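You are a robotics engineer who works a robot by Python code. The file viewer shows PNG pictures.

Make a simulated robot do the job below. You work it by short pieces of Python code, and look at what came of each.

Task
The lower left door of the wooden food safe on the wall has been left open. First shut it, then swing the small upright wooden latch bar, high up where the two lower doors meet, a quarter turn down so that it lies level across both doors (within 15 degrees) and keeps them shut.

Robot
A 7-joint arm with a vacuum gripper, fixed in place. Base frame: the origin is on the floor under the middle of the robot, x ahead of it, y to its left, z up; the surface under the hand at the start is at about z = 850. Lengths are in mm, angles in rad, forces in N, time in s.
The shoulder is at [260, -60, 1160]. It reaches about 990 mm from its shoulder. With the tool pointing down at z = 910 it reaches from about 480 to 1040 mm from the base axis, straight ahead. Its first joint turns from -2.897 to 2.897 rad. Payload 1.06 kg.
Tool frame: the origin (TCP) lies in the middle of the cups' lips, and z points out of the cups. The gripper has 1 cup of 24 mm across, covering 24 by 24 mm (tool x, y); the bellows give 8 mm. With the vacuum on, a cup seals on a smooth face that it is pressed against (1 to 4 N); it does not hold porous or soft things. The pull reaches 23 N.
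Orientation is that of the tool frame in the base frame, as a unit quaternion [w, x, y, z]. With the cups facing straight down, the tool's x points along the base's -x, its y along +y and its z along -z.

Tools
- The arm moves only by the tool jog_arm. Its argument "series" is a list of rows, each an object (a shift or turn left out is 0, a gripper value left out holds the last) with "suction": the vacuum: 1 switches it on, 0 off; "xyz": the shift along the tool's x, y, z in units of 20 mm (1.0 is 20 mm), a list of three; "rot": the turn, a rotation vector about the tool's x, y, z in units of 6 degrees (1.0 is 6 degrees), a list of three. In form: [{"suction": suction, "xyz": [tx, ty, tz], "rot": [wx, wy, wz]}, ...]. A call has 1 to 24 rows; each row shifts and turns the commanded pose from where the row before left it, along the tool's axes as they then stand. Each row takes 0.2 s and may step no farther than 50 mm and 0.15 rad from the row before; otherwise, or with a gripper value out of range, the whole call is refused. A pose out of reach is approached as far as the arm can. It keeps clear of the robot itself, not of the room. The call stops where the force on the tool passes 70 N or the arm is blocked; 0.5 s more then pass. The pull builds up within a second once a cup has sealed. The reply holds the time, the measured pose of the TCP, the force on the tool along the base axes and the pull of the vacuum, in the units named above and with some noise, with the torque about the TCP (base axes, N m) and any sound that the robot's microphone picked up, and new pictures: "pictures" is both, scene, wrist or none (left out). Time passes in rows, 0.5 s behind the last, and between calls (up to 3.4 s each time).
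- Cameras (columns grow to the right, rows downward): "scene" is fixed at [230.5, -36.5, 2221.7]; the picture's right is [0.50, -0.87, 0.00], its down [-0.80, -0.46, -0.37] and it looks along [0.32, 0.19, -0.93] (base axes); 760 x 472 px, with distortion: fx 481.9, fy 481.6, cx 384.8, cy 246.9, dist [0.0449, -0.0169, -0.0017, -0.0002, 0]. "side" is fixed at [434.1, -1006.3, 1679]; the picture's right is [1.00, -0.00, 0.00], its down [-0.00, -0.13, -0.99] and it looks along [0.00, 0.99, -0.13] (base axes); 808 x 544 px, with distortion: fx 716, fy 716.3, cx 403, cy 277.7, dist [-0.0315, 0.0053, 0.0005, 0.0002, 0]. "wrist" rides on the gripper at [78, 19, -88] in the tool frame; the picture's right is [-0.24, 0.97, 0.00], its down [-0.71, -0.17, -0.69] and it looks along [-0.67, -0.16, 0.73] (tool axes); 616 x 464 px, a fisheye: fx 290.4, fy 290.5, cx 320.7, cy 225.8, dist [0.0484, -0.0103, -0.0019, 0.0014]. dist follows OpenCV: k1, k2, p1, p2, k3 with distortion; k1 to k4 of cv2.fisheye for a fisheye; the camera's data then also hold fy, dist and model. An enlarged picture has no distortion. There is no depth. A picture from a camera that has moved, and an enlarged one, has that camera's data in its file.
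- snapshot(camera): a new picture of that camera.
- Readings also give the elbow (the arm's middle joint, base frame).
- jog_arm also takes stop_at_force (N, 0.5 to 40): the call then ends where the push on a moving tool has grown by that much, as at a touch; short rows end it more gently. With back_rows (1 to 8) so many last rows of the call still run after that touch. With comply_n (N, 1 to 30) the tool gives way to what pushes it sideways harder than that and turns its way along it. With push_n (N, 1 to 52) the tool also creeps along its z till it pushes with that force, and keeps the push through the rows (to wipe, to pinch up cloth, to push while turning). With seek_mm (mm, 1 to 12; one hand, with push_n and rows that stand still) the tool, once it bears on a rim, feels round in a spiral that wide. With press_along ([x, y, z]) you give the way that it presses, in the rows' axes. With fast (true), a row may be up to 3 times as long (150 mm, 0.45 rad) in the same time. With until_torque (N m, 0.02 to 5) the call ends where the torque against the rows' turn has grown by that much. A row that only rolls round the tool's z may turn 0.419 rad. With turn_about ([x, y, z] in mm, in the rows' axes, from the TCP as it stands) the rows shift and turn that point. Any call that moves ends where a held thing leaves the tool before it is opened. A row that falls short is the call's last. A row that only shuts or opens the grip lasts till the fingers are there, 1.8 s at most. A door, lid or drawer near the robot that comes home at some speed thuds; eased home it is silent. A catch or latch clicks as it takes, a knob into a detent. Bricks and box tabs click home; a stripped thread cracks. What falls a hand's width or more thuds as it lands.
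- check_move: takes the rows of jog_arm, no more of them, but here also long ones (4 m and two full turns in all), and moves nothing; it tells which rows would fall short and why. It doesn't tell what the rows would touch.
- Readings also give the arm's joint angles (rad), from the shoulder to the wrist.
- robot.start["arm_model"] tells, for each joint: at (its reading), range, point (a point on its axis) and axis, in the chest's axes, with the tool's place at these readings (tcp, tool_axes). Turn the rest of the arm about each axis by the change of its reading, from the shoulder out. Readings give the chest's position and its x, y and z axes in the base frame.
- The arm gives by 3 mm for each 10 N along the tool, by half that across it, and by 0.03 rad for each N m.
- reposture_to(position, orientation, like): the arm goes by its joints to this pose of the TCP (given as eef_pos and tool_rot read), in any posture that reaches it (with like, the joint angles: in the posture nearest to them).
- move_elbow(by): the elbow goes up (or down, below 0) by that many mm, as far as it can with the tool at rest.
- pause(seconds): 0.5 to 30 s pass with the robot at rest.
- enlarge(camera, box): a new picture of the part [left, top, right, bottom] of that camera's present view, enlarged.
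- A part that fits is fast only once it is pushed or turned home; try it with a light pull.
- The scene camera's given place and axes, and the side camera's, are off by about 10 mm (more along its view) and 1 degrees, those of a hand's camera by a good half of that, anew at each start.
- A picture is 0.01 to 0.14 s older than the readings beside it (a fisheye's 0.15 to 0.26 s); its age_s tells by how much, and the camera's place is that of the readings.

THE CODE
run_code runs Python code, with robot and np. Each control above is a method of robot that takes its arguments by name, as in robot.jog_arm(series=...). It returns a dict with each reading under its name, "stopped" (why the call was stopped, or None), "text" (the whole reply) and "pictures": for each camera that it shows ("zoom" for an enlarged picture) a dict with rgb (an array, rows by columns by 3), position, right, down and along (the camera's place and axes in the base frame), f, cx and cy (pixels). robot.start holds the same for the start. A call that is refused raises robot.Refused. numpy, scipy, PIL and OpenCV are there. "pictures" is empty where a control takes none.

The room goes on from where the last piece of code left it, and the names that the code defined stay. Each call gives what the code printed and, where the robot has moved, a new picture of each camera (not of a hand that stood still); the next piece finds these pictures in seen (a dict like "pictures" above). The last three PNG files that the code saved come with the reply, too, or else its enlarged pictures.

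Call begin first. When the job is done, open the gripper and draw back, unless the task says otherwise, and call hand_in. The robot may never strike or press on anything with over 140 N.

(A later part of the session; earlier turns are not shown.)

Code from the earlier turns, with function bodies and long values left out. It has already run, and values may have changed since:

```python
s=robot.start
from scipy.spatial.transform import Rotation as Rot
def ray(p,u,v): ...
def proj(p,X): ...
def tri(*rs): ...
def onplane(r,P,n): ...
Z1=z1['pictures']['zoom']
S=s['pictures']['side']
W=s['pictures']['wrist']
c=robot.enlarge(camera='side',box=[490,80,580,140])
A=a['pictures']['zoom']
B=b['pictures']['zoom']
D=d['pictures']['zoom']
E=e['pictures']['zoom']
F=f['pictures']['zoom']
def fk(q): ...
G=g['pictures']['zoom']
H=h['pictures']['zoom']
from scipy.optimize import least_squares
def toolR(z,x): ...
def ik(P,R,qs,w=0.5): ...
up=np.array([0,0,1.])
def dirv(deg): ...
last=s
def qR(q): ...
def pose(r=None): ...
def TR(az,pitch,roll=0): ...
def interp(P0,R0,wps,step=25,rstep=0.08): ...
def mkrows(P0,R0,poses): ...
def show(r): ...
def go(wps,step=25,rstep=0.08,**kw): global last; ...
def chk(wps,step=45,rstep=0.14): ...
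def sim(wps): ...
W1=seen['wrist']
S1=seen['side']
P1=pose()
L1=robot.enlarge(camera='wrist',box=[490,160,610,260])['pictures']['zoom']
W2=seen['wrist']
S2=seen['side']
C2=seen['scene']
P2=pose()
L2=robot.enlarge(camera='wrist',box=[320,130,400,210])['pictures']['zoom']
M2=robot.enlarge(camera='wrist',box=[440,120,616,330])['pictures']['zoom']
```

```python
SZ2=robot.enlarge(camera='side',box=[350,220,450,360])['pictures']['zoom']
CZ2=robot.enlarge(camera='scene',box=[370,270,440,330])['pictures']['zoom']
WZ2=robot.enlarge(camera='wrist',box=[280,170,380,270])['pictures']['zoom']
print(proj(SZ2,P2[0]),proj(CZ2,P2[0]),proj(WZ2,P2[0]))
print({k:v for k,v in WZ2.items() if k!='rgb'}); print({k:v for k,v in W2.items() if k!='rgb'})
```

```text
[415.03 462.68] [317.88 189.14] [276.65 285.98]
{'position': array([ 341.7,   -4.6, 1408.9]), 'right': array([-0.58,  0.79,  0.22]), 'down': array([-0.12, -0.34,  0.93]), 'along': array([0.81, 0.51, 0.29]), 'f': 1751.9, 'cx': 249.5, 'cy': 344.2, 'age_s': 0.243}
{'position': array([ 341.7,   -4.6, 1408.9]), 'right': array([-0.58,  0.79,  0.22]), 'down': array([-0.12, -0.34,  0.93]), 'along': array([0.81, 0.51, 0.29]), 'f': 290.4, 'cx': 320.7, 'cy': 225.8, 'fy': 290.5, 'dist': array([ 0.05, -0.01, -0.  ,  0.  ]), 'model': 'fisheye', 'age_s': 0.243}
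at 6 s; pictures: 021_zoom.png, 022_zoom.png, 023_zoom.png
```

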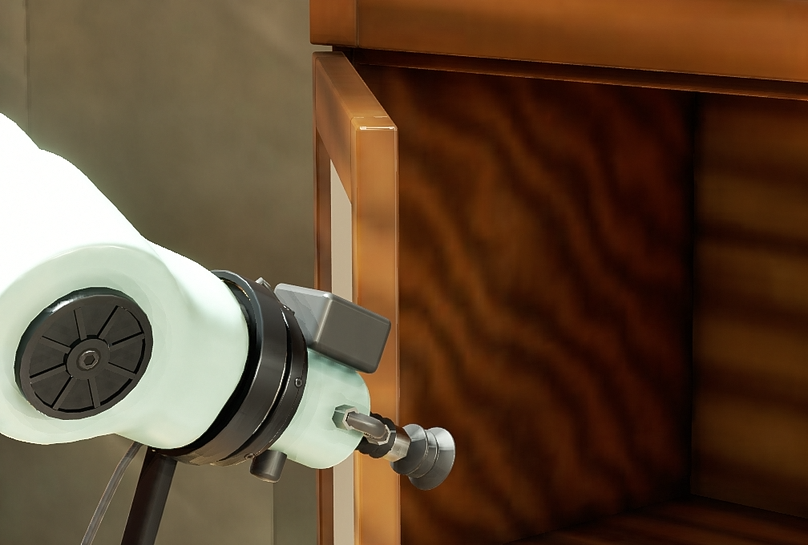

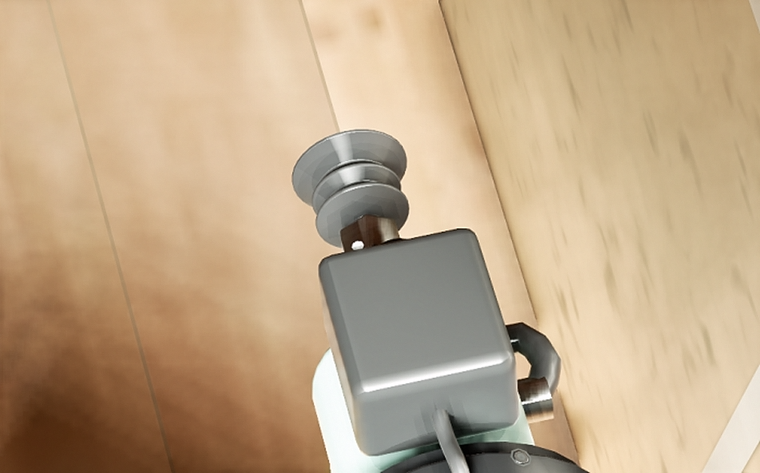

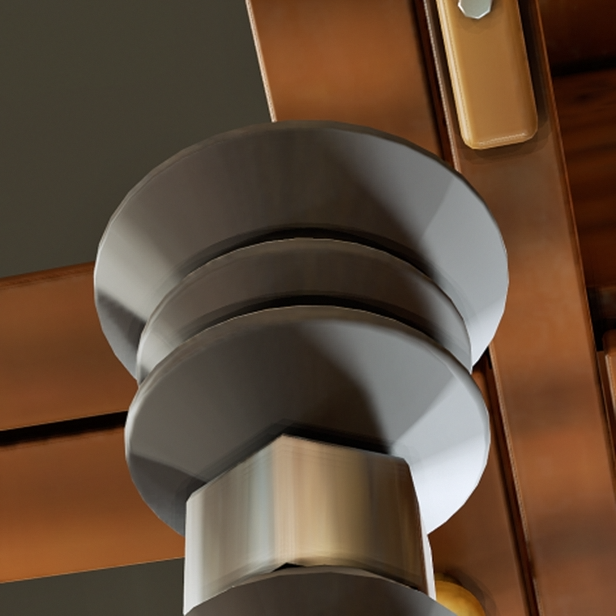

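```python
P0s=(np.array(s['eef_pos']),qR(s['tool_rot']))
obs=[]  # name, cam, ray, pose, sigma(rad)
def add(nm,cam,p,u,v,ps=None,sg=None):
    o,dd=ray(p,u,v)
    obs.append((nm,cam,o,dd,ps,sg or max(1.0/p['f'],0.0007 if cam!='wrist' else 0.003)))
add('pin','side',A,387,308);add('pin','scene',B,365,267);add('pin','wrist',L1,244,330,P1);add('pin','wrist',L2,278,319,P2)
add('LR','side',E,753,383);add('LR','scene',F,143,383);add('LR','wrist',W1,487,83,P1);add('LR','wrist',W2,304,53,P2)
add('UL','side',S1,510,209);add('UL','scene',F,34,175);add('UL','wrist',W1,586,332,P1);add('UL','wrist',W2,399,265,P2)
add('UR','side',S1,545,211);add('UR','scene',F,135,153);add('UR','wrist',W1,532,342,P1)
add('RD','side',S,628,481);add('RD','scene',F,294,394);add('RD','wrist',W,513,149,P0s);add('RD','wrist',W1,347,55,P1);add('RD','wrist',W2,182,28,P2)
add('dto','side',SZ2,355,128);add('dto','scene',D,614,298);add('dto','wrist',M2,192,502,P2)
add('dti','side',SZ2,397,127);add('dti','scene',D,626,279);add('dti','wrist',M2,138,484,P2)
add('dho','side',SZ2,314,53);add('dho','scene',D,93,69);add('dho','wrist',M2,478,218,P2)
add('rtr','side',S,784,265);add('rtr','scene',F,581,90);add('rtr','wrist',W2,158,257,P2,0.006)
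add('rtl','scene',F,104,194);add('rtl','wrist',L1,222,561,P1);add('rtl','side',S2,539,246)
add('upin','side',c['pictures']['zoom'],362,275);add('upin','wrist',W1,549,440,P1)
known={'tcp2':P2[0],'tcp0':P0s[0]}
add('tcp2','side',SZ2,430,459,sg=0.0012);add('tcp2','scene',CZ2,350,171,sg=0.0012);add('tcp0','side',Z1,620,363,sg=0.0012)
rim=[ray(WZ2,*uv) for uv in [(94,283),(508,285),(300,121),(135,375),(475,365)]]
def corr(cam,o,dd,ps,x):
    i={'side':0,'scene':6,'wrist':12}[cam]
    rv,tv=x[i:i+3],x[i+3:i+6]
    if cam=='wrist': rv=ps[1]@rv;tv=ps[1]@tv
    return o+tv,Rot.from_rotvec(rv).apply(dd)
def BA():
    global xc,PTS
    names=sorted({o[0] for o in obs if o[0] not in known})
    X0=[tri(*[(o[2],o[3]) for o in obs if o[0]==nm])[0] for nm in names]
    def res(x):
        pts={nm:x[19+3*i:22+3*i] for i,nm in enumerate(names)};pts.update(known)
        rr=[]
        for nm,cam,o,dd,ps,sg in obs:
            o2,d2=corr(cam,o,dd,ps,x);v=pts[nm]-o2
            rr+=list(np.cross(v/np.linalg.norm(v),d2)/sg)
        for o,dd in rim:
            X=onplane(corr('wrist',o,dd,P2,x),P2[0],P2[1][:,2]); rr.append((np.linalg.norm(X-P2[0])-x[18])/0.4)
        rr.append((x[18]-12.5)/0.5)
        for i,k in ((0,1),(6,1),(12,.6)):
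            rr+=list(x[i:i+3]/(0.012*k))+list(x[i+3:i+6]/(8*k))
        return np.array(rr)
    r=least_squares(res,np.r_[np.zeros(18),12.5,np.ravel(X0)],loss='soft_l1',f_scale=2,x_scale='jac')
    xc=r.x;PTS={nm:xc[19+3*i:22+3*i] for i,nm in enumerate(names)}
    for i,cam in ((0,'side'),(6,'scene'),(12,'wrist')): print(cam,np.degrees(xc[i:i+3]),xc[i+3:i+6])
    print('cup r',xc[18],'cost',r.cost)
    for nm in names: print(nm,PTS[nm],[(o[1][:2],round(float(np.linalg.norm(r.fun[3*j:3*j+3])),1)) for j,o in enumerate(obs) if o[0]==nm])
    print([(o[0],o[1],round(float(np.linalg.norm(r.fun[3*j:3*j+3])),1)) for j,o in enumerate(obs) if o[0] in known], r.fun[3*len(obs):3*len(obs)+6])
BA()
```

```text
side [-0.09  0.15  0.57] [ 5.45 11.52 -1.84]
scene [-0.1   0.11  0.  ] [-5.2   5.68 -0.54]
wrist [-0.17 -0.23 -0.21] [-6.97 -3.65  9.59]
cup r 12.680900309508228 cost 14.767969567533068
LR [ 675.95  241.53 1296.25] [('si', 0.4), ('sc', 0.4), ('wr', 0.8), ('wr', 0.9)]
RD [ 800.2   119.68 1187.79] [('si', 0.4), ('sc', 0.4), ('wr', 0.6), ('wr', 0.6), ('wr', 0.2)]
UL [ 623.85  296.95 1622.44] [('si', 1.0), ('sc', 0.3), ('wr', 0.5), ('wr', 0.9)]
UR [ 675.82  244.35 1623.27] [('si', 0.4), ('sc', 0.1), ('wr', 0.3)]
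dho [ 371.26  577.6  1560.02] [('si', 0.7), ('sc', 0.2), ('wr', 0.9)]
dti [ 422.82  183.01 1557.06] [('si', 1.0), ('sc', 0.9), ('wr', 0.2)]
dto [ 406.84  182.67 1556.96] [('si', 1.3), ('sc', 1.2), ('wr', 0.5)]
pin [ 652.69  272.16 1468.59] [('si', 0.3), ('sc', 0.2), ('wr', 0.5), ('wr', 0.8)]
rtl [ 676.28  274.44 1559.61] [('sc', 0.9), ('wr', 0.5), ('si', 1.9)]
rtr [ 963.14   -8.75 1558.19] [('si', 0.5), ('sc', 0.3), ('wr', 0.3)]
upin [ 653.1   276.96 1796.34] [('si', 0.1), ('wr', 0.3)]
[('tcp2', 'side', 0.4), ('tcp2', 'scene', 0.2), ('tcp0', 'side', 1.3)] [-0.08 -0.27  0.07  0.13  0.44  0.36]
at 6 s; pictures: none, as the robot has not moved
```

```python
def cray(cam,p,u,v,ps=None): return corr(cam,*ray(p,u,v),ps,xc)
print('head hinge',tri(cray('scene',G,293,338),cray('side',H,310,150)))
print('head front',tri(cray('scene',G,358,165),cray('side',H,430,208)))
for z in (1480,1520,1560):
    print(z,[onplane(cray('scene',G,*uv),[0,0,z],up)[:2].round() for uv in [(362,175),(325,280),(330,120),(105,300),(385,345)]])
t=PTS['rtr']-PTS['rtl'];t[2]=0;t/=np.linalg.norm(t);n=np.cross(t,up)
HG=PTS['dho']*[1,1,0];print(t,n)
th_open=np.degrees(np.arctan2(*(PTS['dto']-PTS['dho'])[[1,0]]));th_cl=np.degrees(np.arctan2(t[1],t[0]));print(th_open,th_cl)
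def doorpt(th,r,off,z): return HG+r*dirv(th)+off*dirv(th-90)+up*z
headpts=np.array([[x,185+(x-115)*.45,z] for x in (85,115,150,195) for z in (1470,1520,1560)]+[[110,170,z] for z in (1250,1300,1350,1400,1450,1500)])
def segd(X,a_,b_):
    u=np.clip((X-a_)@(b_-a_)/((b_-a_)@(b_-a_)),0,1);return np.linalg.norm(X-a_-u[:,None]*(b_-a_),axis=1).min()
q=np.array(last['joint angles'])
for az in (45,52,58,65):
  for pitch in (10,20,30):
    qq,er=ik(doorpt(th_open,368,28,1420),TR(az,pitch),q)
    p_,T_,pts,axs=fk(qq)
    print(az,pitch,qq,round(er,1),'wr',pts[5].round(),'fore',round(segd(headpts,pts[4],pts[5]+68*axs[5])-50),'cap',round(segd(headpts,pts[5],pts[5]+115*axs[5])-45))
```

```text
head hinge (array([ 116.13,  189.86, 1519.66]), [0.4, 0.4])
head front (array([ 184.3 ,  223.42, 1477.94]), [1.9, 1.9])
1480 [array([183., 219.]), array([137., 205.]), array([196., 247.]), array([ 80., 287.]), array([128., 164.])]
1520 [array([186., 205.]), array([142., 192.]), array([198., 232.]), array([ 87., 270.]), array([133., 154.])]
1560 [array([188., 192.]), array([146., 180.]), array([200., 217.]), array([ 95., 253.]), array([139., 143.])]
[ 0.71 -0.7   0.  ] [-0.7  -0.71  0.  ]
-84.85126735783389 -44.63162400232392
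45 10 [-0.28 -1.01  0.63  2.38  0.82  0.28 -0.3 ] 0.0 wr [ 238.   71. 1454.] fore 43 cap 8
45 20 [-0.22 -0.99  0.61  2.3   0.72  0.51 -0.23] 0.0 wr [ 245.   77. 1488.] fore 40 cap 0
45 30 [-0.2  -0.94  0.61  2.21  0.62  0.7  -0.16] 0.0 wr [ 255.   87. 1519.] fore 34 cap -1
52 10 [-0.48 -0.93  0.54  2.4   0.79  0.21 -0.37] 0.0 wr [ 256.   55. 1454.] fore 69 cap 34
52 20 [-0.38 -0.92  0.54  2.31  0.72  0.46 -0.32] 0.0 wr [ 262.   62. 1488.] fore 65 cap 25
52 30 [-0.33 -0.88  0.54  2.23  0.63  0.67 -0.25] 0.0 wr [ 271.   73. 1519.] fore 55 cap 20
58 10 [-0.66 -0.87  0.44  2.42  0.75  0.16 -0.43] 0.0 wr [ 273.   43. 1454.] fore 92 cap 57
58 20 [-0.52 -0.86  0.45  2.32  0.72  0.44 -0.41] 0.0 wr [ 278.   51. 1488.] fore 84 cap 49
58 30 [-0.44 -0.83  0.47  2.24  0.63  0.65 -0.34] 0.0 wr [ 285.   63. 1519.] fore 73 cap 39
65 10 [-0.88 -0.82  0.3   2.43  0.7   0.13 -0.49] 0.0 wr [ 294.   32. 1454.] fore 116 cap 85
65 20 [-0.69 -0.81  0.34  2.33  0.72  0.43 -0.51] 0.0 wr [ 298.   40. 1488.] fore 105 cap 77
65 30 [-0.58 -0.78  0.38  2.24  0.65  0.65 -0.44] 0.0 wr [ 304.   53. 1519.] fore 93 cap 60
at 6 s; pictures: none, as the robot has not moved
```

```python
wps=[([368,130,1420],TR(58,17)),(doorpt(th_open,368,30,1420),TR(58,17))]
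chk(wps)
r=go(wps,step=12,rstep=0.05)
```

```text
5 every row is in reach
t: 9.5
eef_pos: [375.2, 208.0, 1420.4]
tool_rot: [0.519, -0.388, 0.704, 0.289]
force: [0.1, 0.3, 0.1]
torque: [-0.04, 0.0, -0.02]
pull: 0.2
joint angles: [-0.534, -0.876, 0.454, 2.344, 0.763, 0.379, -0.436]
elbow: [-2.2, -195.3, 1452.9]
joints allow a turn about the tool's z of: [4.014, -3.665]
chest position: [260.0, 0.0, 1159.0]
chest axes: [[1.0, 0.0, -0.0005], [0.0, 1.0, 0.0003], [0.0005, -0.0003, 1.0]]
at 9 s; pictures: scene, wrist, side
```

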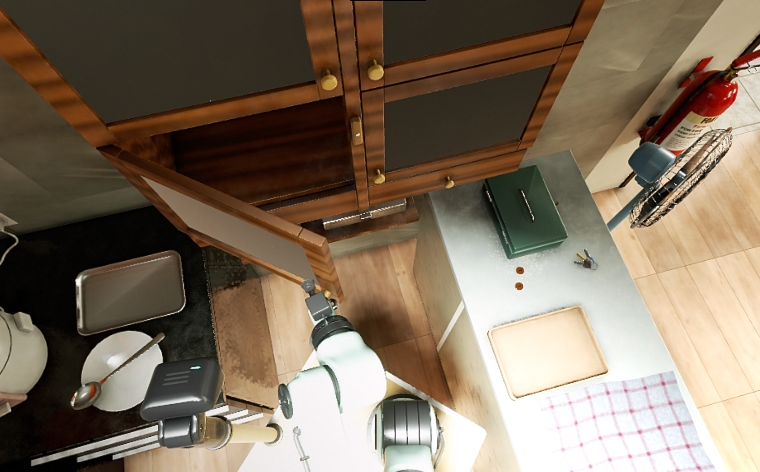

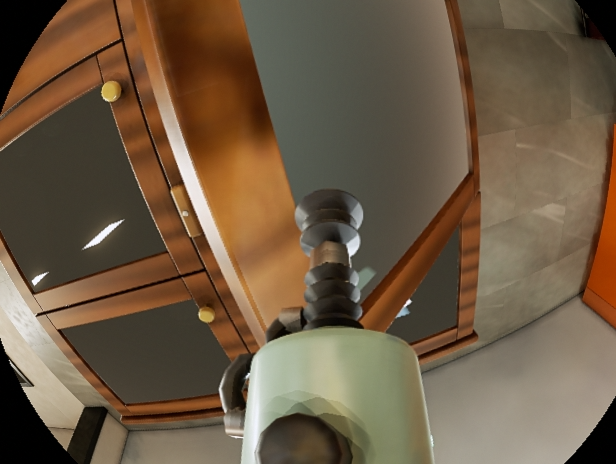

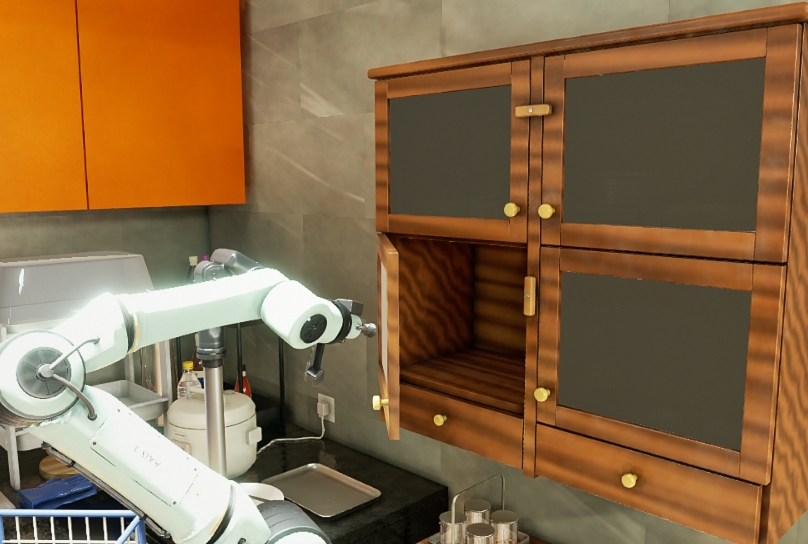

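```python
W3=seen['wrist'];P3=pose()
wps=[(doorpt(th_open,369,10,1420),TR(58,17))]+[(doorpt(th_open+k,369,9.5,1420),TR(58-k*0.3,17)) for k in (2.5,5,7.5,10)]
r=go(wps,step=5,rstep=0.05,stop_at_force=10)
```

```text
t: 14.0
eef_pos: [457.9, 218.9, 1419.5]
tool_rot: [0.527, -0.376, 0.711, 0.276]
force: [-0.1, -0.9, -0.6]
torque: [0.02, -0.02, 0.03]
pull: 0.0
joint angles: [-0.609, -0.654, 0.325, 2.304, 0.726, 0.227, -0.559]
elbow: [72.5, -176.5, 1509.3]
joints allow a turn about the tool's z of: [4.189, -3.84]
chest position: [260.1, 0.0, 1159.0]
chest axes: [[1.0, 0.0, -0.0006], [0.0, 1.0, 0.0002], [0.0006, -0.0002, 1.0]]
at 14 s; pictures: scene, wrist, side
```

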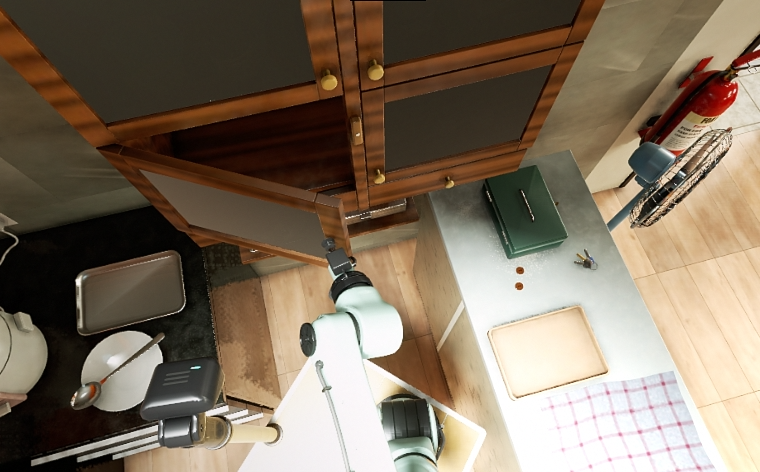

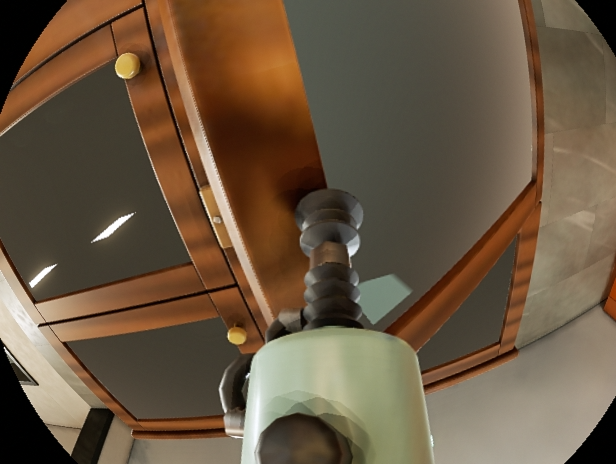

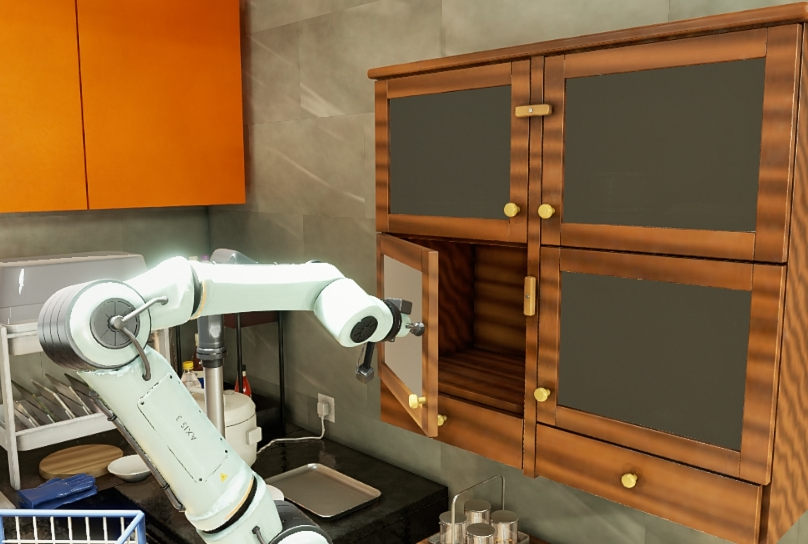

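```python
def pushpose(k,extra=0):
    f_=np.clip((k-10)/25,0,1)
    az=55+(45.4-55)*f_;pitch=17*(1-f_)
    R=TR(az,pitch);th=th_open+k
    cosang=-(R[:,2]@dirv(th-90))
    off=12.3*np.sqrt(max(0,1-cosang**2))
    return doorpt(th,369+5*f_,off+extra,1420),R
wps=[pushpose(k) for k in np.arange(12.5,35.1,2.5)]
sim(wps);chk(wps)
r=go(wps[:5],step=6,rstep=0.05,stop_at_force=10)
```

```text
[ 475.89  223.14 1420.  ] [-0.64 -0.61  0.29  2.3   0.73  0.15 -0.58] 0.0 elb [  88. -173. 1520.] wr [ 364.   69. 1472.]
[ 492.03  227.79 1420.  ] [-0.69 -0.56  0.25  2.3   0.73  0.08 -0.61] 0.0 elb [ 107. -173. 1529.] wr [ 376.   74. 1467.]
[ 507.98  233.19 1420.  ] [-0.76 -0.52  0.2   2.29  0.73 -0.   -0.62] 0.0 elb [ 129. -172. 1537.] wr [ 389.   80. 1461.]
[ 523.72  239.33 1420.  ] [-0.83 -0.48  0.15  2.29  0.71 -0.08 -0.63] 0.0 elb [ 151. -170. 1545.] wr [ 401.   88. 1455.]
[ 539.21  246.2  1420.  ] [-0.9  -0.43  0.09  2.28  0.67 -0.16 -0.61] 0.0 elb [ 171. -165. 1551.] wr [ 414.   96. 1449.]
[ 554.41  253.78 1420.  ] [-0.97 -0.39  0.04  2.28  0.62 -0.24 -0.58] 0.0 elb [ 190. -158. 1557.] wr [ 426.  105. 1443.]
[ 569.29  262.08 1420.  ] [-1.02 -0.34 -0.01  2.27  0.57 -0.31 -0.54] 0.0 elb [ 206. -147. 1562.] wr [ 438.  115. 1438.]
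[ 583.79  271.06 1420.  ] [-1.06 -0.3  -0.05  2.26  0.52 -0.38 -0.5 ] 0.0 elb [ 220. -133. 1566.] wr [ 450.  126. 1432.]
[ 597.89  280.71 1420.  ] [-1.08 -0.25 -0.07  2.24  0.48 -0.44 -0.45] 0.0 elb [ 232. -117. 1570.] wr [ 461.  138. 1426.]
[ 611.54  291.   1420.  ] [-1.09 -0.2  -0.09  2.22  0.45 -0.5  -0.42] 0.0 elb [ 243.  -99. 1573.] wr [ 472.  150. 1420.]
10 every row is in reach
t: 17.9
eef_pos: [539.6, 247.6, 1420.2]
tool_rot: [0.591, -0.323, 0.687, 0.274]
force: [-0.6, 0.3, -0.7]
torque: [0.02, 0.0, -0.01]
pull: 0.1
joint angles: [-0.906, -0.429, 0.086, 2.264, 0.75, -0.148, -0.7]
elbow: [173.6, -165.0, 1549.8]
joints allow a turn about the tool's z of: [4.712, -4.363]
chest position: [260.3, 0.0, 1159.0]
chest axes: [[1.0, 0.0, -0.0008], [0.0, 1.0, 0.0002], [0.0008, -0.0002, 1.0]]
at 18 s; pictures: scene, wrist, side
```

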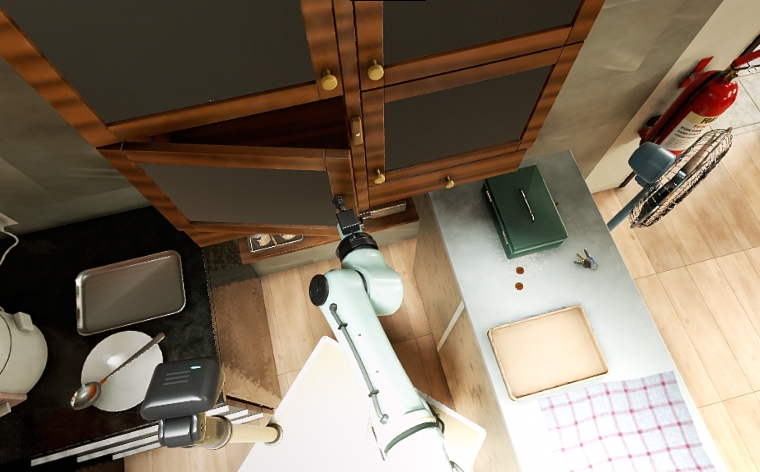

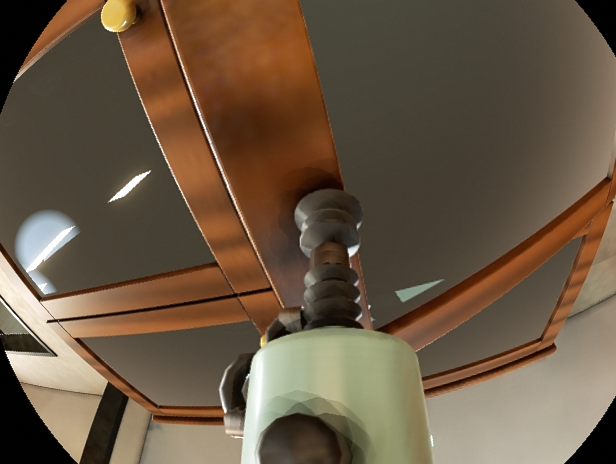

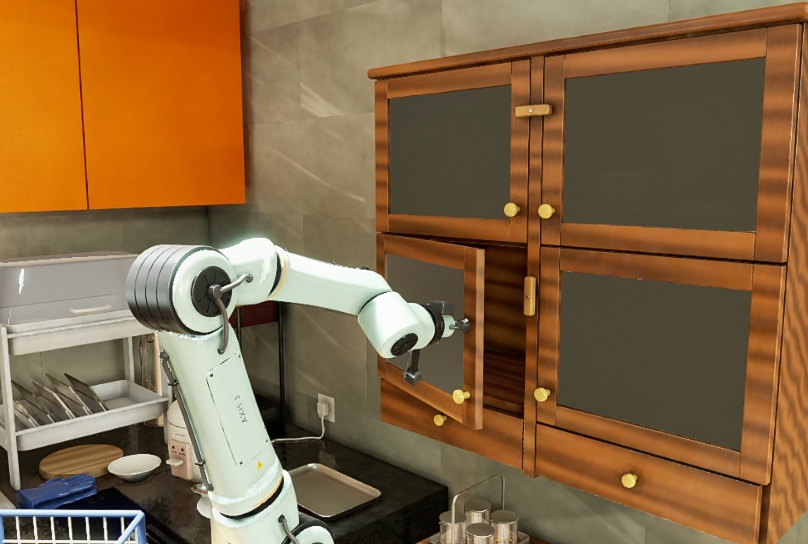

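```python
wps=[(pushpose(k)[0]+dirv(th_open+k)*2,pushpose(k)[1]) for k in (25,27.5,30,32.5,35,36.5)]
r=go(wps,step=5,rstep=0.05,stop_at_force=8)
```

```text
t: 22.9
eef_pos: [622.0, 296.3, 1421.2]
tool_rot: [0.653, -0.271, 0.652, 0.274]
force: [-0.2, 0.2, 0.1]
torque: [0.0, -0.02, 0.0]
pull: 0.1
joint angles: [-1.182, -0.182, -0.183, 2.199, 0.445, -0.501, -0.428]
elbow: [255.4, -100.1, 1576.4]
joints allow a turn about the tool's z of: [5.061, -2.793]
chest position: [260.4, 0.3, 1159.0]
chest axes: [[1.0, 0.0, -0.0008], [0.0, 1.0, 0.0], [0.0008, 0.0, 1.0]]
at 23 s; pictures: scene, wrist, side
```

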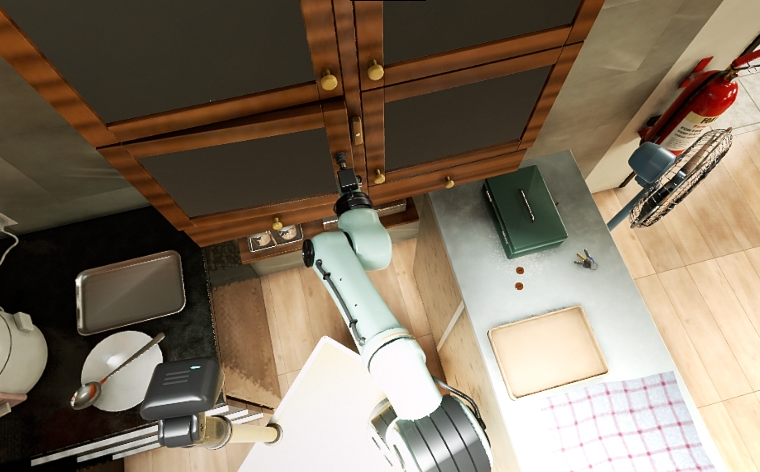

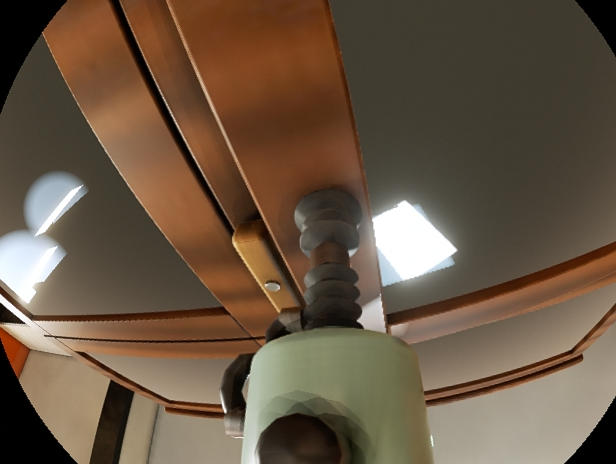

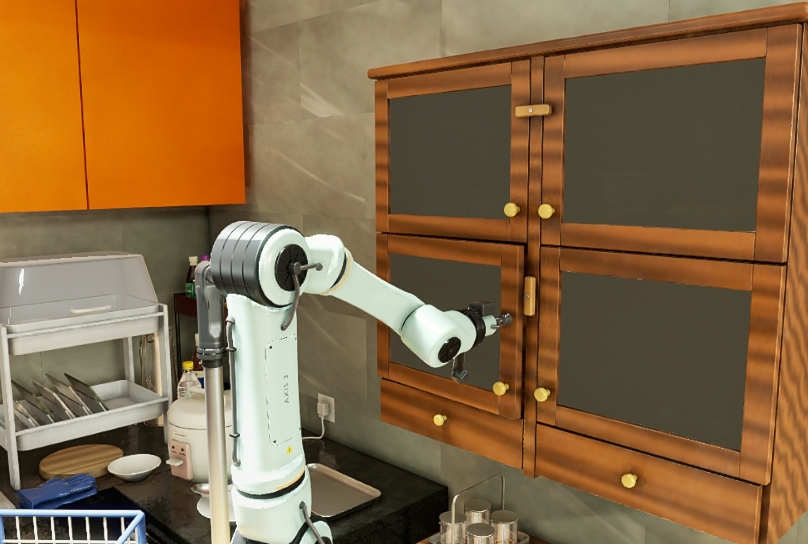

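```python
W4=seen['wrist'];P4=pose()
O=PTS['rtl']*[1,1,0]
def cab(X): return np.array([(X-O)@t,(X-O)@n,X[2]])
def uncab(a_,b_,z): return O+a_*t+b_*n+z*up
print(cab(pose()[0]))
r=robot.jog_arm(series=[{'xyz':[0,0,0.15]}]*4+[{'xyz':[0,0,0.06]}]*19,stop_at_force=5);last=r;show(r);print(cab(pose()[0]))
```

```text
[ -53.99   22.58 1421.2 ]
t: 27.8
eef_pos: [641.1, 315.2, 1419.5]
tool_rot: [0.653, -0.271, 0.652, 0.273]
force: [-3.9, -3.2, -0.3]
torque: [0.0, 0.01, 0.04]
pull: 0.1
joint angles: [-1.182, -0.106, -0.204, 2.143, 0.391, -0.506, -0.367]
elbow: [266.5, -69.5, 1574.5]
joints allow a turn about the tool's z of: [5.061, -2.793]
chest position: [260.3, 0.1, 1159.0]
chest axes: [[1.0, 0.0, -0.0007], [0.0, 1.0, 0.0002], [0.0007, -0.0002, 1.0]]
stopped in row 22: the force on the tool changed by as much as was asked; the commanded pose now lies on the row's line, as far along as the tool got
STOPPED stopped in row 22: the force on the tool changed by as much as was asked; the commanded pose now lies on the row's line, as far along as the tool got
[ -53.68   -4.29 1419.5 ]
at 28 s; pictures: scene, wrist, side
```

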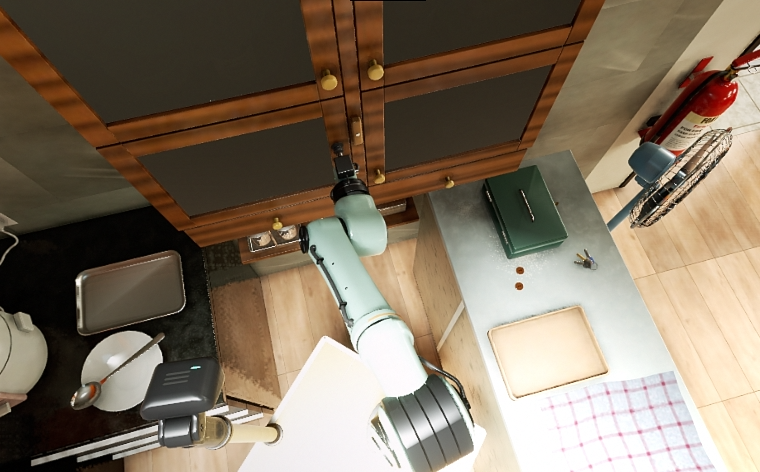

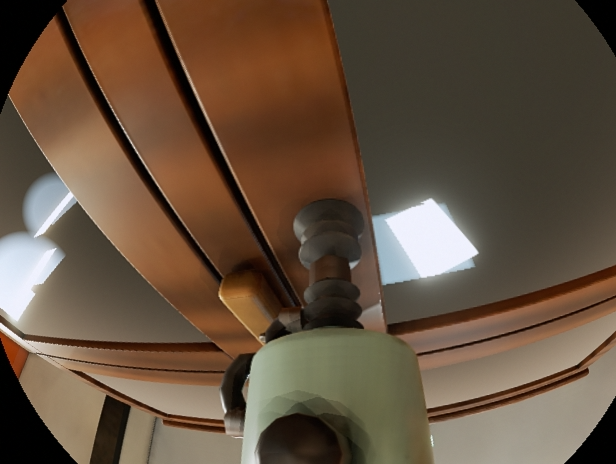

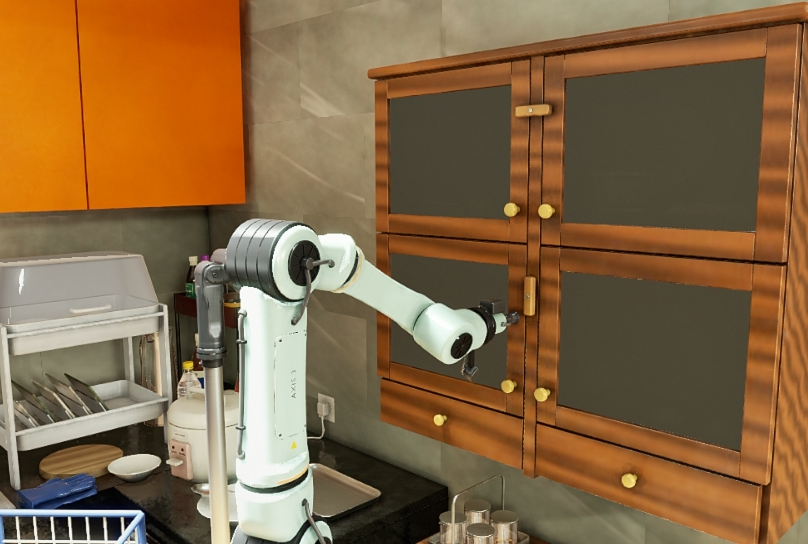

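```python
K0=robot.enlarge(camera='side',box=[470,220,580,430])['pictures']['zoom']
r=robot.jog_arm(series=[{'xyz':[0,0,-0.08]}]*6+[{'xyz':[0,0,-0.3]}]*5);last=r;show(r);print(cab(pose()[0]))
robot.pause(seconds=1.5)
K1=robot.enlarge(camera='side',box=[470,220,580,430])['pictures']['zoom']
K2=robot.enlarge(camera='scene',box=[300,80,410,170])['pictures']['zoom']
```

```text
t: 30.4
eef_pos: [613.3, 287.5, 1419.5]
tool_rot: [0.652, -0.272, 0.652, 0.274]
force: [-0.2, 0.2, 0.2]
torque: [-0.01, 0.0, 0.01]
pull: 0.2
joint angles: [-1.164, -0.208, -0.162, 2.225, 0.456, -0.503, -0.436]
elbow: [247.1, -105.7, 1575.7]
joints allow a turn about the tool's z of: [5.061, -3.84]
chest position: [260.4, 0.3, 1159.0]
chest axes: [[1.0, 0.0, -0.0008], [0.0, 1.0, 0.0], [0.0008, 0.0, 1.0]]
[ -54.     34.95 1419.5 ]
at 32 s; pictures: scene, wrist, side, 036_zoom.png, 039_zoom.png, 040_zoom.png
```

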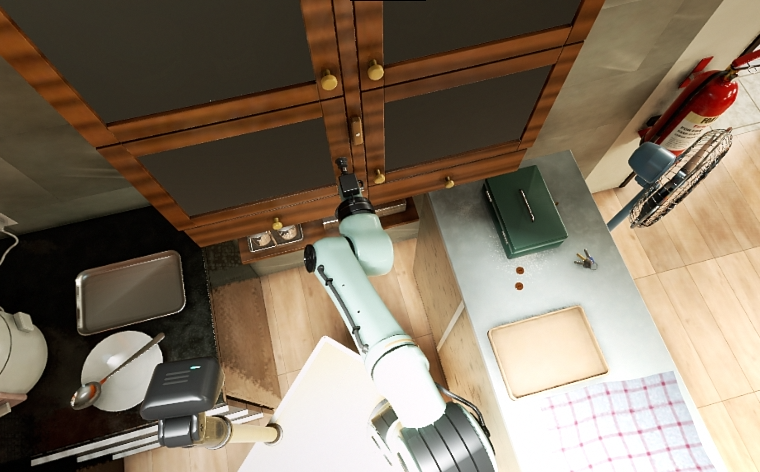

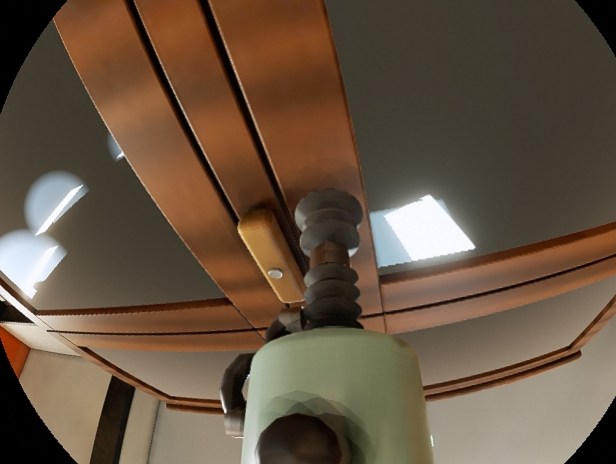

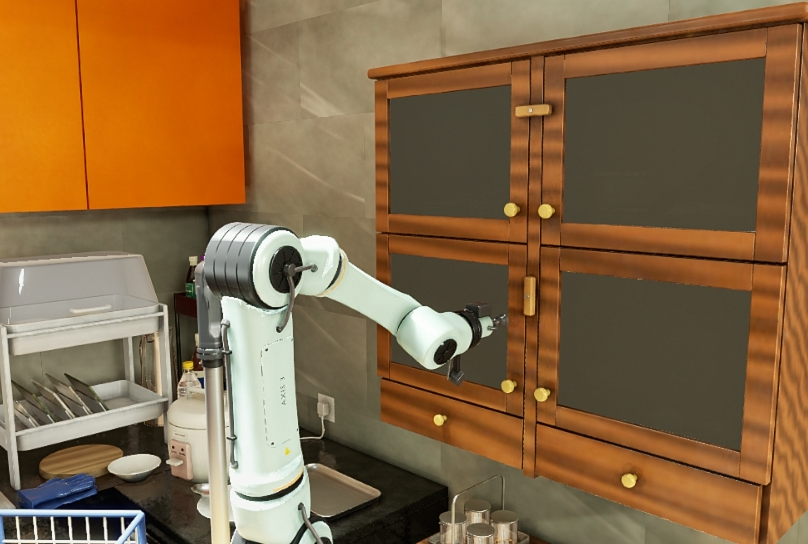

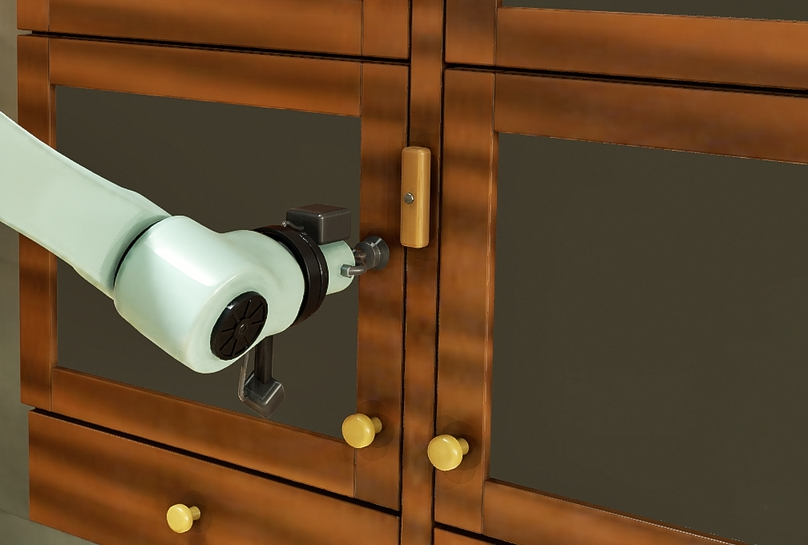

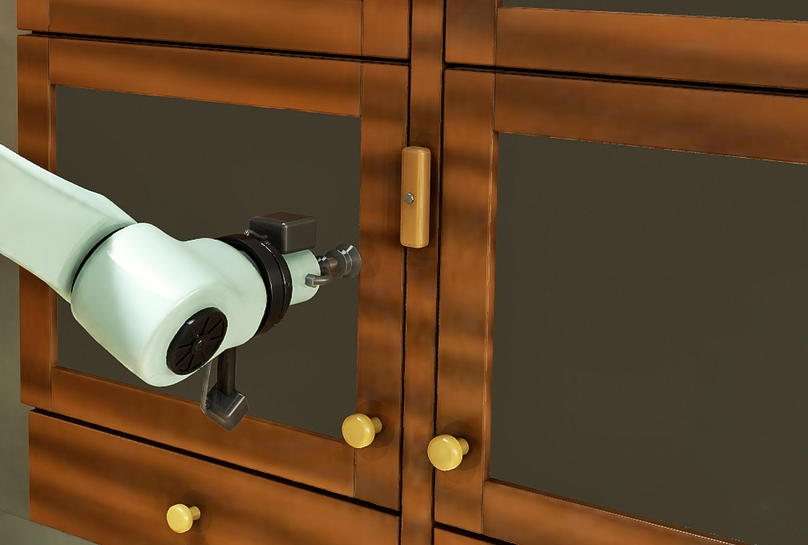

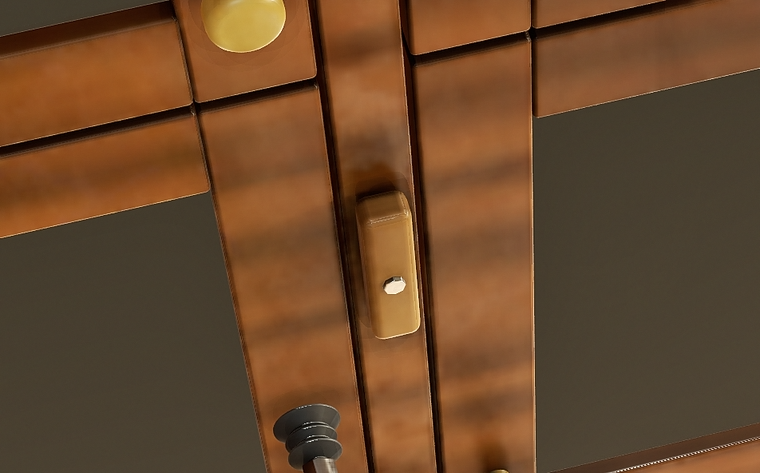

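```python
P5=pose();L5=robot.enlarge(camera='wrist',box=[215,195,335,315])['pictures']['zoom']
RL=TR(45.37,0)
r=go([(uncab(25,40,1495),RL)],step=15);P6=pose();print(cab(P6[0]))
W6=robot.snapshot(camera='wrist')['pictures']['wrist']
pp=proj(W6,PTS['pin']);print(pp)
L6=robot.enlarge(camera='wrist',box=[int(pp[0]-85),int(pp[1]-95),int(pp[0]+95),int(pp[1]+85)])['pictures']['zoom']
```

```text
t: 33.9
eef_pos: [667.2, 228.1, 1496.8]
tool_rot: [0.652, -0.272, 0.652, 0.274]
force: [-0.5, -0.1, 0.4]
torque: [0.01, -0.02, 0.02]
pull: 0.0
joint angles: [-1.192, -0.293, -0.361, 2.089, 0.209, -0.257, -0.302]
elbow: [240.7, -143.6, 1568.7]
joints allow a turn about the tool's z of: [5.411, -4.014]
chest position: [260.4, 0.2, 1158.9]
chest axes: [[1.0, 0.0, -0.0009], [0.0, 1.0, 0.0001], [0.0009, -0.0001, 1.0]]
[  26.09   39.36 1496.8 ]
[403.68 116.76]
at 34 s; pictures: scene, wrist, side, 042_zoom.png, 045_zoom.png
```

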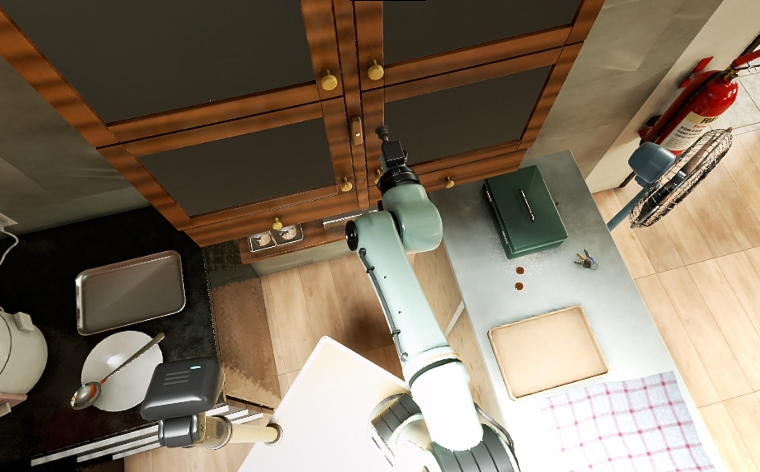

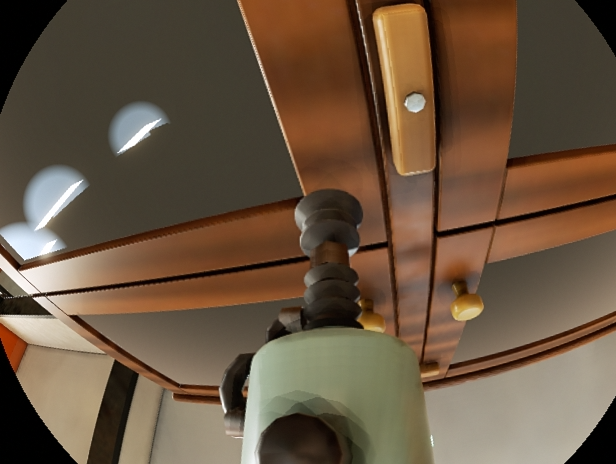

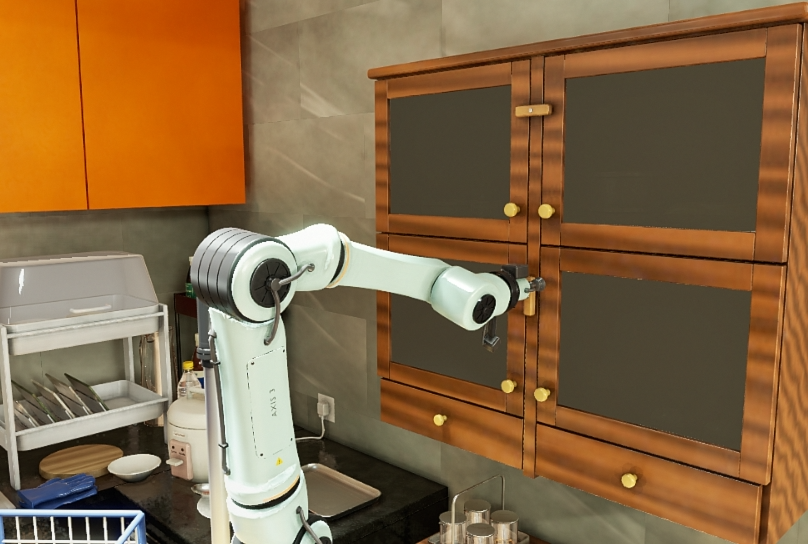

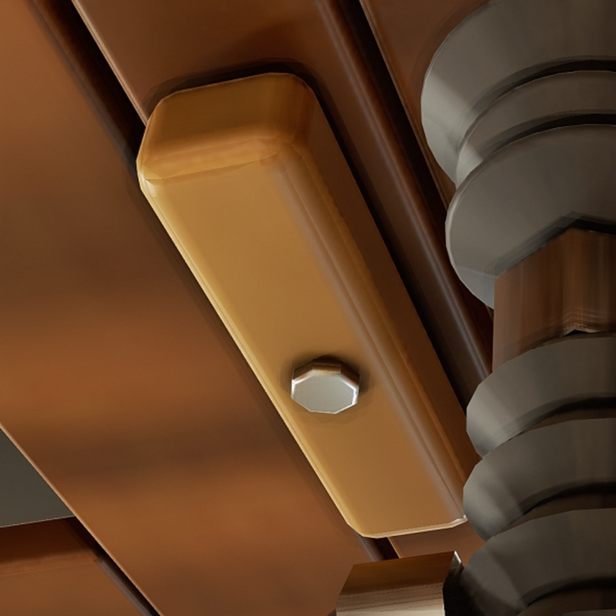

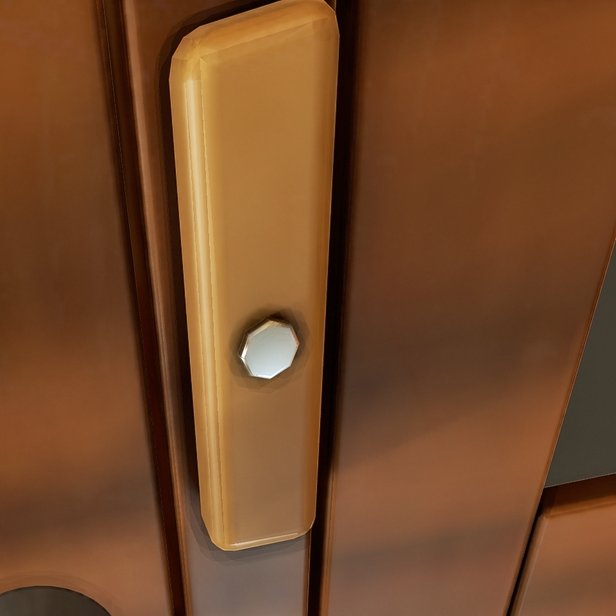

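```python
add('pin','wrist',L5,325,391,P5,0.004);add('pin','wrist',L6,269,351,P6,0.004)
add('UL','wrist',W6,466,308,P6,0.005)
BA()
print('pin cab',cab(PTS['pin']),'rtl',cab(PTS['rtl']),'rtr',cab(PTS['rtr']))
print('wrist only',cab(tri(cray('wrist',L5,325,391,P5),cray('wrist',L6,269,351,P6))[0]))
def pl(cam,p,u,v,ps,nn): return cab(onplane(cray(cam,p,u,v,ps),O+nn*n,n))
for nn in (15,):
    print('L6 front',[pl('wrist',L6,*uv,P6,nn) for uv in [(202,58),(334,20),(222,545),(312,530),(207,350),(325,350)]])
    print('L5 front',[pl('wrist',L5,*uv,P5,nn) for uv in [(143,180),(280,152),(358,535),(458,522)]])
print('L6 back',[pl('wrist',L6,*uv,P6,3) for uv in [(170,80),(186,350),(202,515)]])
print('L5 back',[pl('wrist',L5,*uv,P5,3) for uv in [(230,82),(390,240)]])
print('gaps',pl('wrist',L6,150,380,P6,1),pl('wrist',L6,320,580,P6,1),pl('wrist',L5,100,70,P5,1),pl('wrist',L5,380,100,P5,1))
```

```text
side [-0.21  0.26  0.47] [ 4.55 12.98 -0.03]
scene [-0.14  0.21 -0.09] [-3.66  6.67 -0.72]
wrist [-0.08 -0.04 -0.24] [-7.69 -3.62  9.89]
cup r 12.598167225872086 cost 16.279752678579847
LR [ 676.2   241.03 1295.33] [('si', 0.3), ('sc', 0.4), ('wr', 0.8), ('wr', 0.8)]
RD [ 799.77  118.85 1187.14] [('si', 0.4), ('sc', 0.4), ('wr', 0.8), ('wr', 0.7), ('wr', 0.1)]
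UL [ 624.94  296.75 1621.34] [('si', 1.0), ('sc', 0.5), ('wr', 0.7), ('wr', 0.6), ('wr', 0.8)]
UR [ 676.76  244.28 1621.99] [('si', 0.3), ('sc', 0.0), ('wr', 0.2)]
dho [ 372.68  578.3  1558.7 ] [('si', 0.7), ('sc', 0.2), ('wr', 1.0)]
dti [ 423.52  183.21 1556.48] [('si', 1.1), ('sc', 1.0), ('wr', 0.1)]
dto [ 407.56  182.88 1556.41] [('si', 1.2), ('sc', 1.1), ('wr', 0.5)]
pin [ 653.42  272.07 1467.26] [('si', 0.4), ('sc', 0.1), ('wr', 0.5), ('wr', 0.7), ('wr', 0.9), ('wr', 0.5)]
rtl [ 677.14  274.29 1558.34] [('sc', 0.9), ('wr', 0.6), ('si', 2.0)]
rtr [ 963.04   -9.39 1557.13] [('si', 0.5), ('sc', 0.3), ('wr', 0.5)]
upin [ 654.42  277.74 1794.99] [('si', 0.1), ('wr', 0.1)]
[('tcp2', 'side', 0.4), ('tcp2', 'scene', 0.2), ('tcp0', 'side', 1.6)] [-0.12 -0.22 -0.01  0.11  0.42  0.2 ]
pin cab [ -14.61   17.75 1467.26] rtl [   0.72   -0.5  1558.34] rtr [ 403.47    0.52 1557.13]
wrist only [ -14.52   17.92 1466.93]
L6 front [array([  -8.3 ,   15.  , 1434.81]), array([ -22.25,   15.  , 1435.04]), array([  -7.73,   15.  , 1499.29]), array([ -22.6 ,   15.  , 1499.87]), array([  -7.07,   15.  , 1466.21]), array([ -23.15,   15.  , 1470.12])]
L5 front [array([  -6.98,   15.  , 1434.17]), array([ -21.27,   15.  , 1433.81]), array([  -6.55,   15.  , 1499.74]), array([ -19.88,   15.  , 1499.86])]
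L6 back [array([  -6.48,    3.  , 1436.95]), array([  -5.93,    3.  , 1470.07]), array([  -6.55,    3.  , 1500.29])]
L5 back [array([ -14.19,    3.  , 1433.57]), array([ -22.79,    3.  , 1459.94])]
gaps [  -0.12    1.   1474.19] [ -29.18    1.   1522.37] [  -0.79    1.   1430.38] [ -27.62    1.   1441.15]
at 34 s; pictures: none, as the robot has not moved
```

```python
PV=np.array([-14.5,1467.2])
def lat(phi,a_=26,b_=21.5,nn=6):
    # phi: top end turned toward the left door, degrees
    p_=np.radians(phi);u=np.array([-np.sin(p_),np.cos(p_)]);v=np.array([np.cos(p_),np.sin(p_)])
    X=PV+a_*u+b_*v
    return uncab(X[0],nn,X[1])
r=go([(lat(0,b_=28,nn=24),RL)],step=6);print(cab(pose()[0]))
r=go([(lat(0,b_=28,nn=6),RL)],step=2,stop_at_force=3);print(cab(pose()[0]))
r=robot.pause(seconds=0.8);last=r;print(r['force'],cab(pose()[0]));F0=np.array(r['force'])
```

```text
t: 35.1
eef_pos: [668.9, 247.4, 1493.0]
tool_rot: [0.652, -0.271, 0.653, 0.274]
force: [-0.1, 0.1, 0.8]
torque: [0.02, 0.02, 0.0]
pull: 0.1
joint angles: [-1.178, -0.248, -0.332, 2.066, 0.236, -0.274, -0.305]
elbow: [249.2, -124.7, 1569.4]
joints allow a turn about the tool's z of: [5.236, -4.014]
chest position: [260.4, 0.2, 1158.9]
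chest axes: [[1.0, 0.0, -0.0008], [0.0, 1.0, 0.0001], [0.0008, -0.0001, 1.0]]
[  13.74   24.43 1493.  ]
t: 37.6
eef_pos: [680.8, 261.6, 1492.8]
tool_rot: [0.653, -0.272, 0.653, 0.271]
force: [-0.4, 0.2, 0.0]
torque: [-0.03, 0.0, -0.01]
pull: 0.1
joint angles: [-1.194, -0.201, -0.354, 2.033, 0.213, -0.283, -0.278]
elbow: [255.6, -104.8, 1572.7]
joints allow a turn about the tool's z of: [5.236, -4.014]
chest position: [260.4, 0.2, 1158.9]
chest axes: [[1.0, 0.0, -0.0009], [0.0, 1.0, 0.0001], [0.0009, -0.0001, 1.0]]
[  12.23    5.96 1492.8 ]
[0.5, 0.1, 0.3] [  12.23    5.96 1492.8 ]
at 38 s; pictures: scene, wrist, side
```

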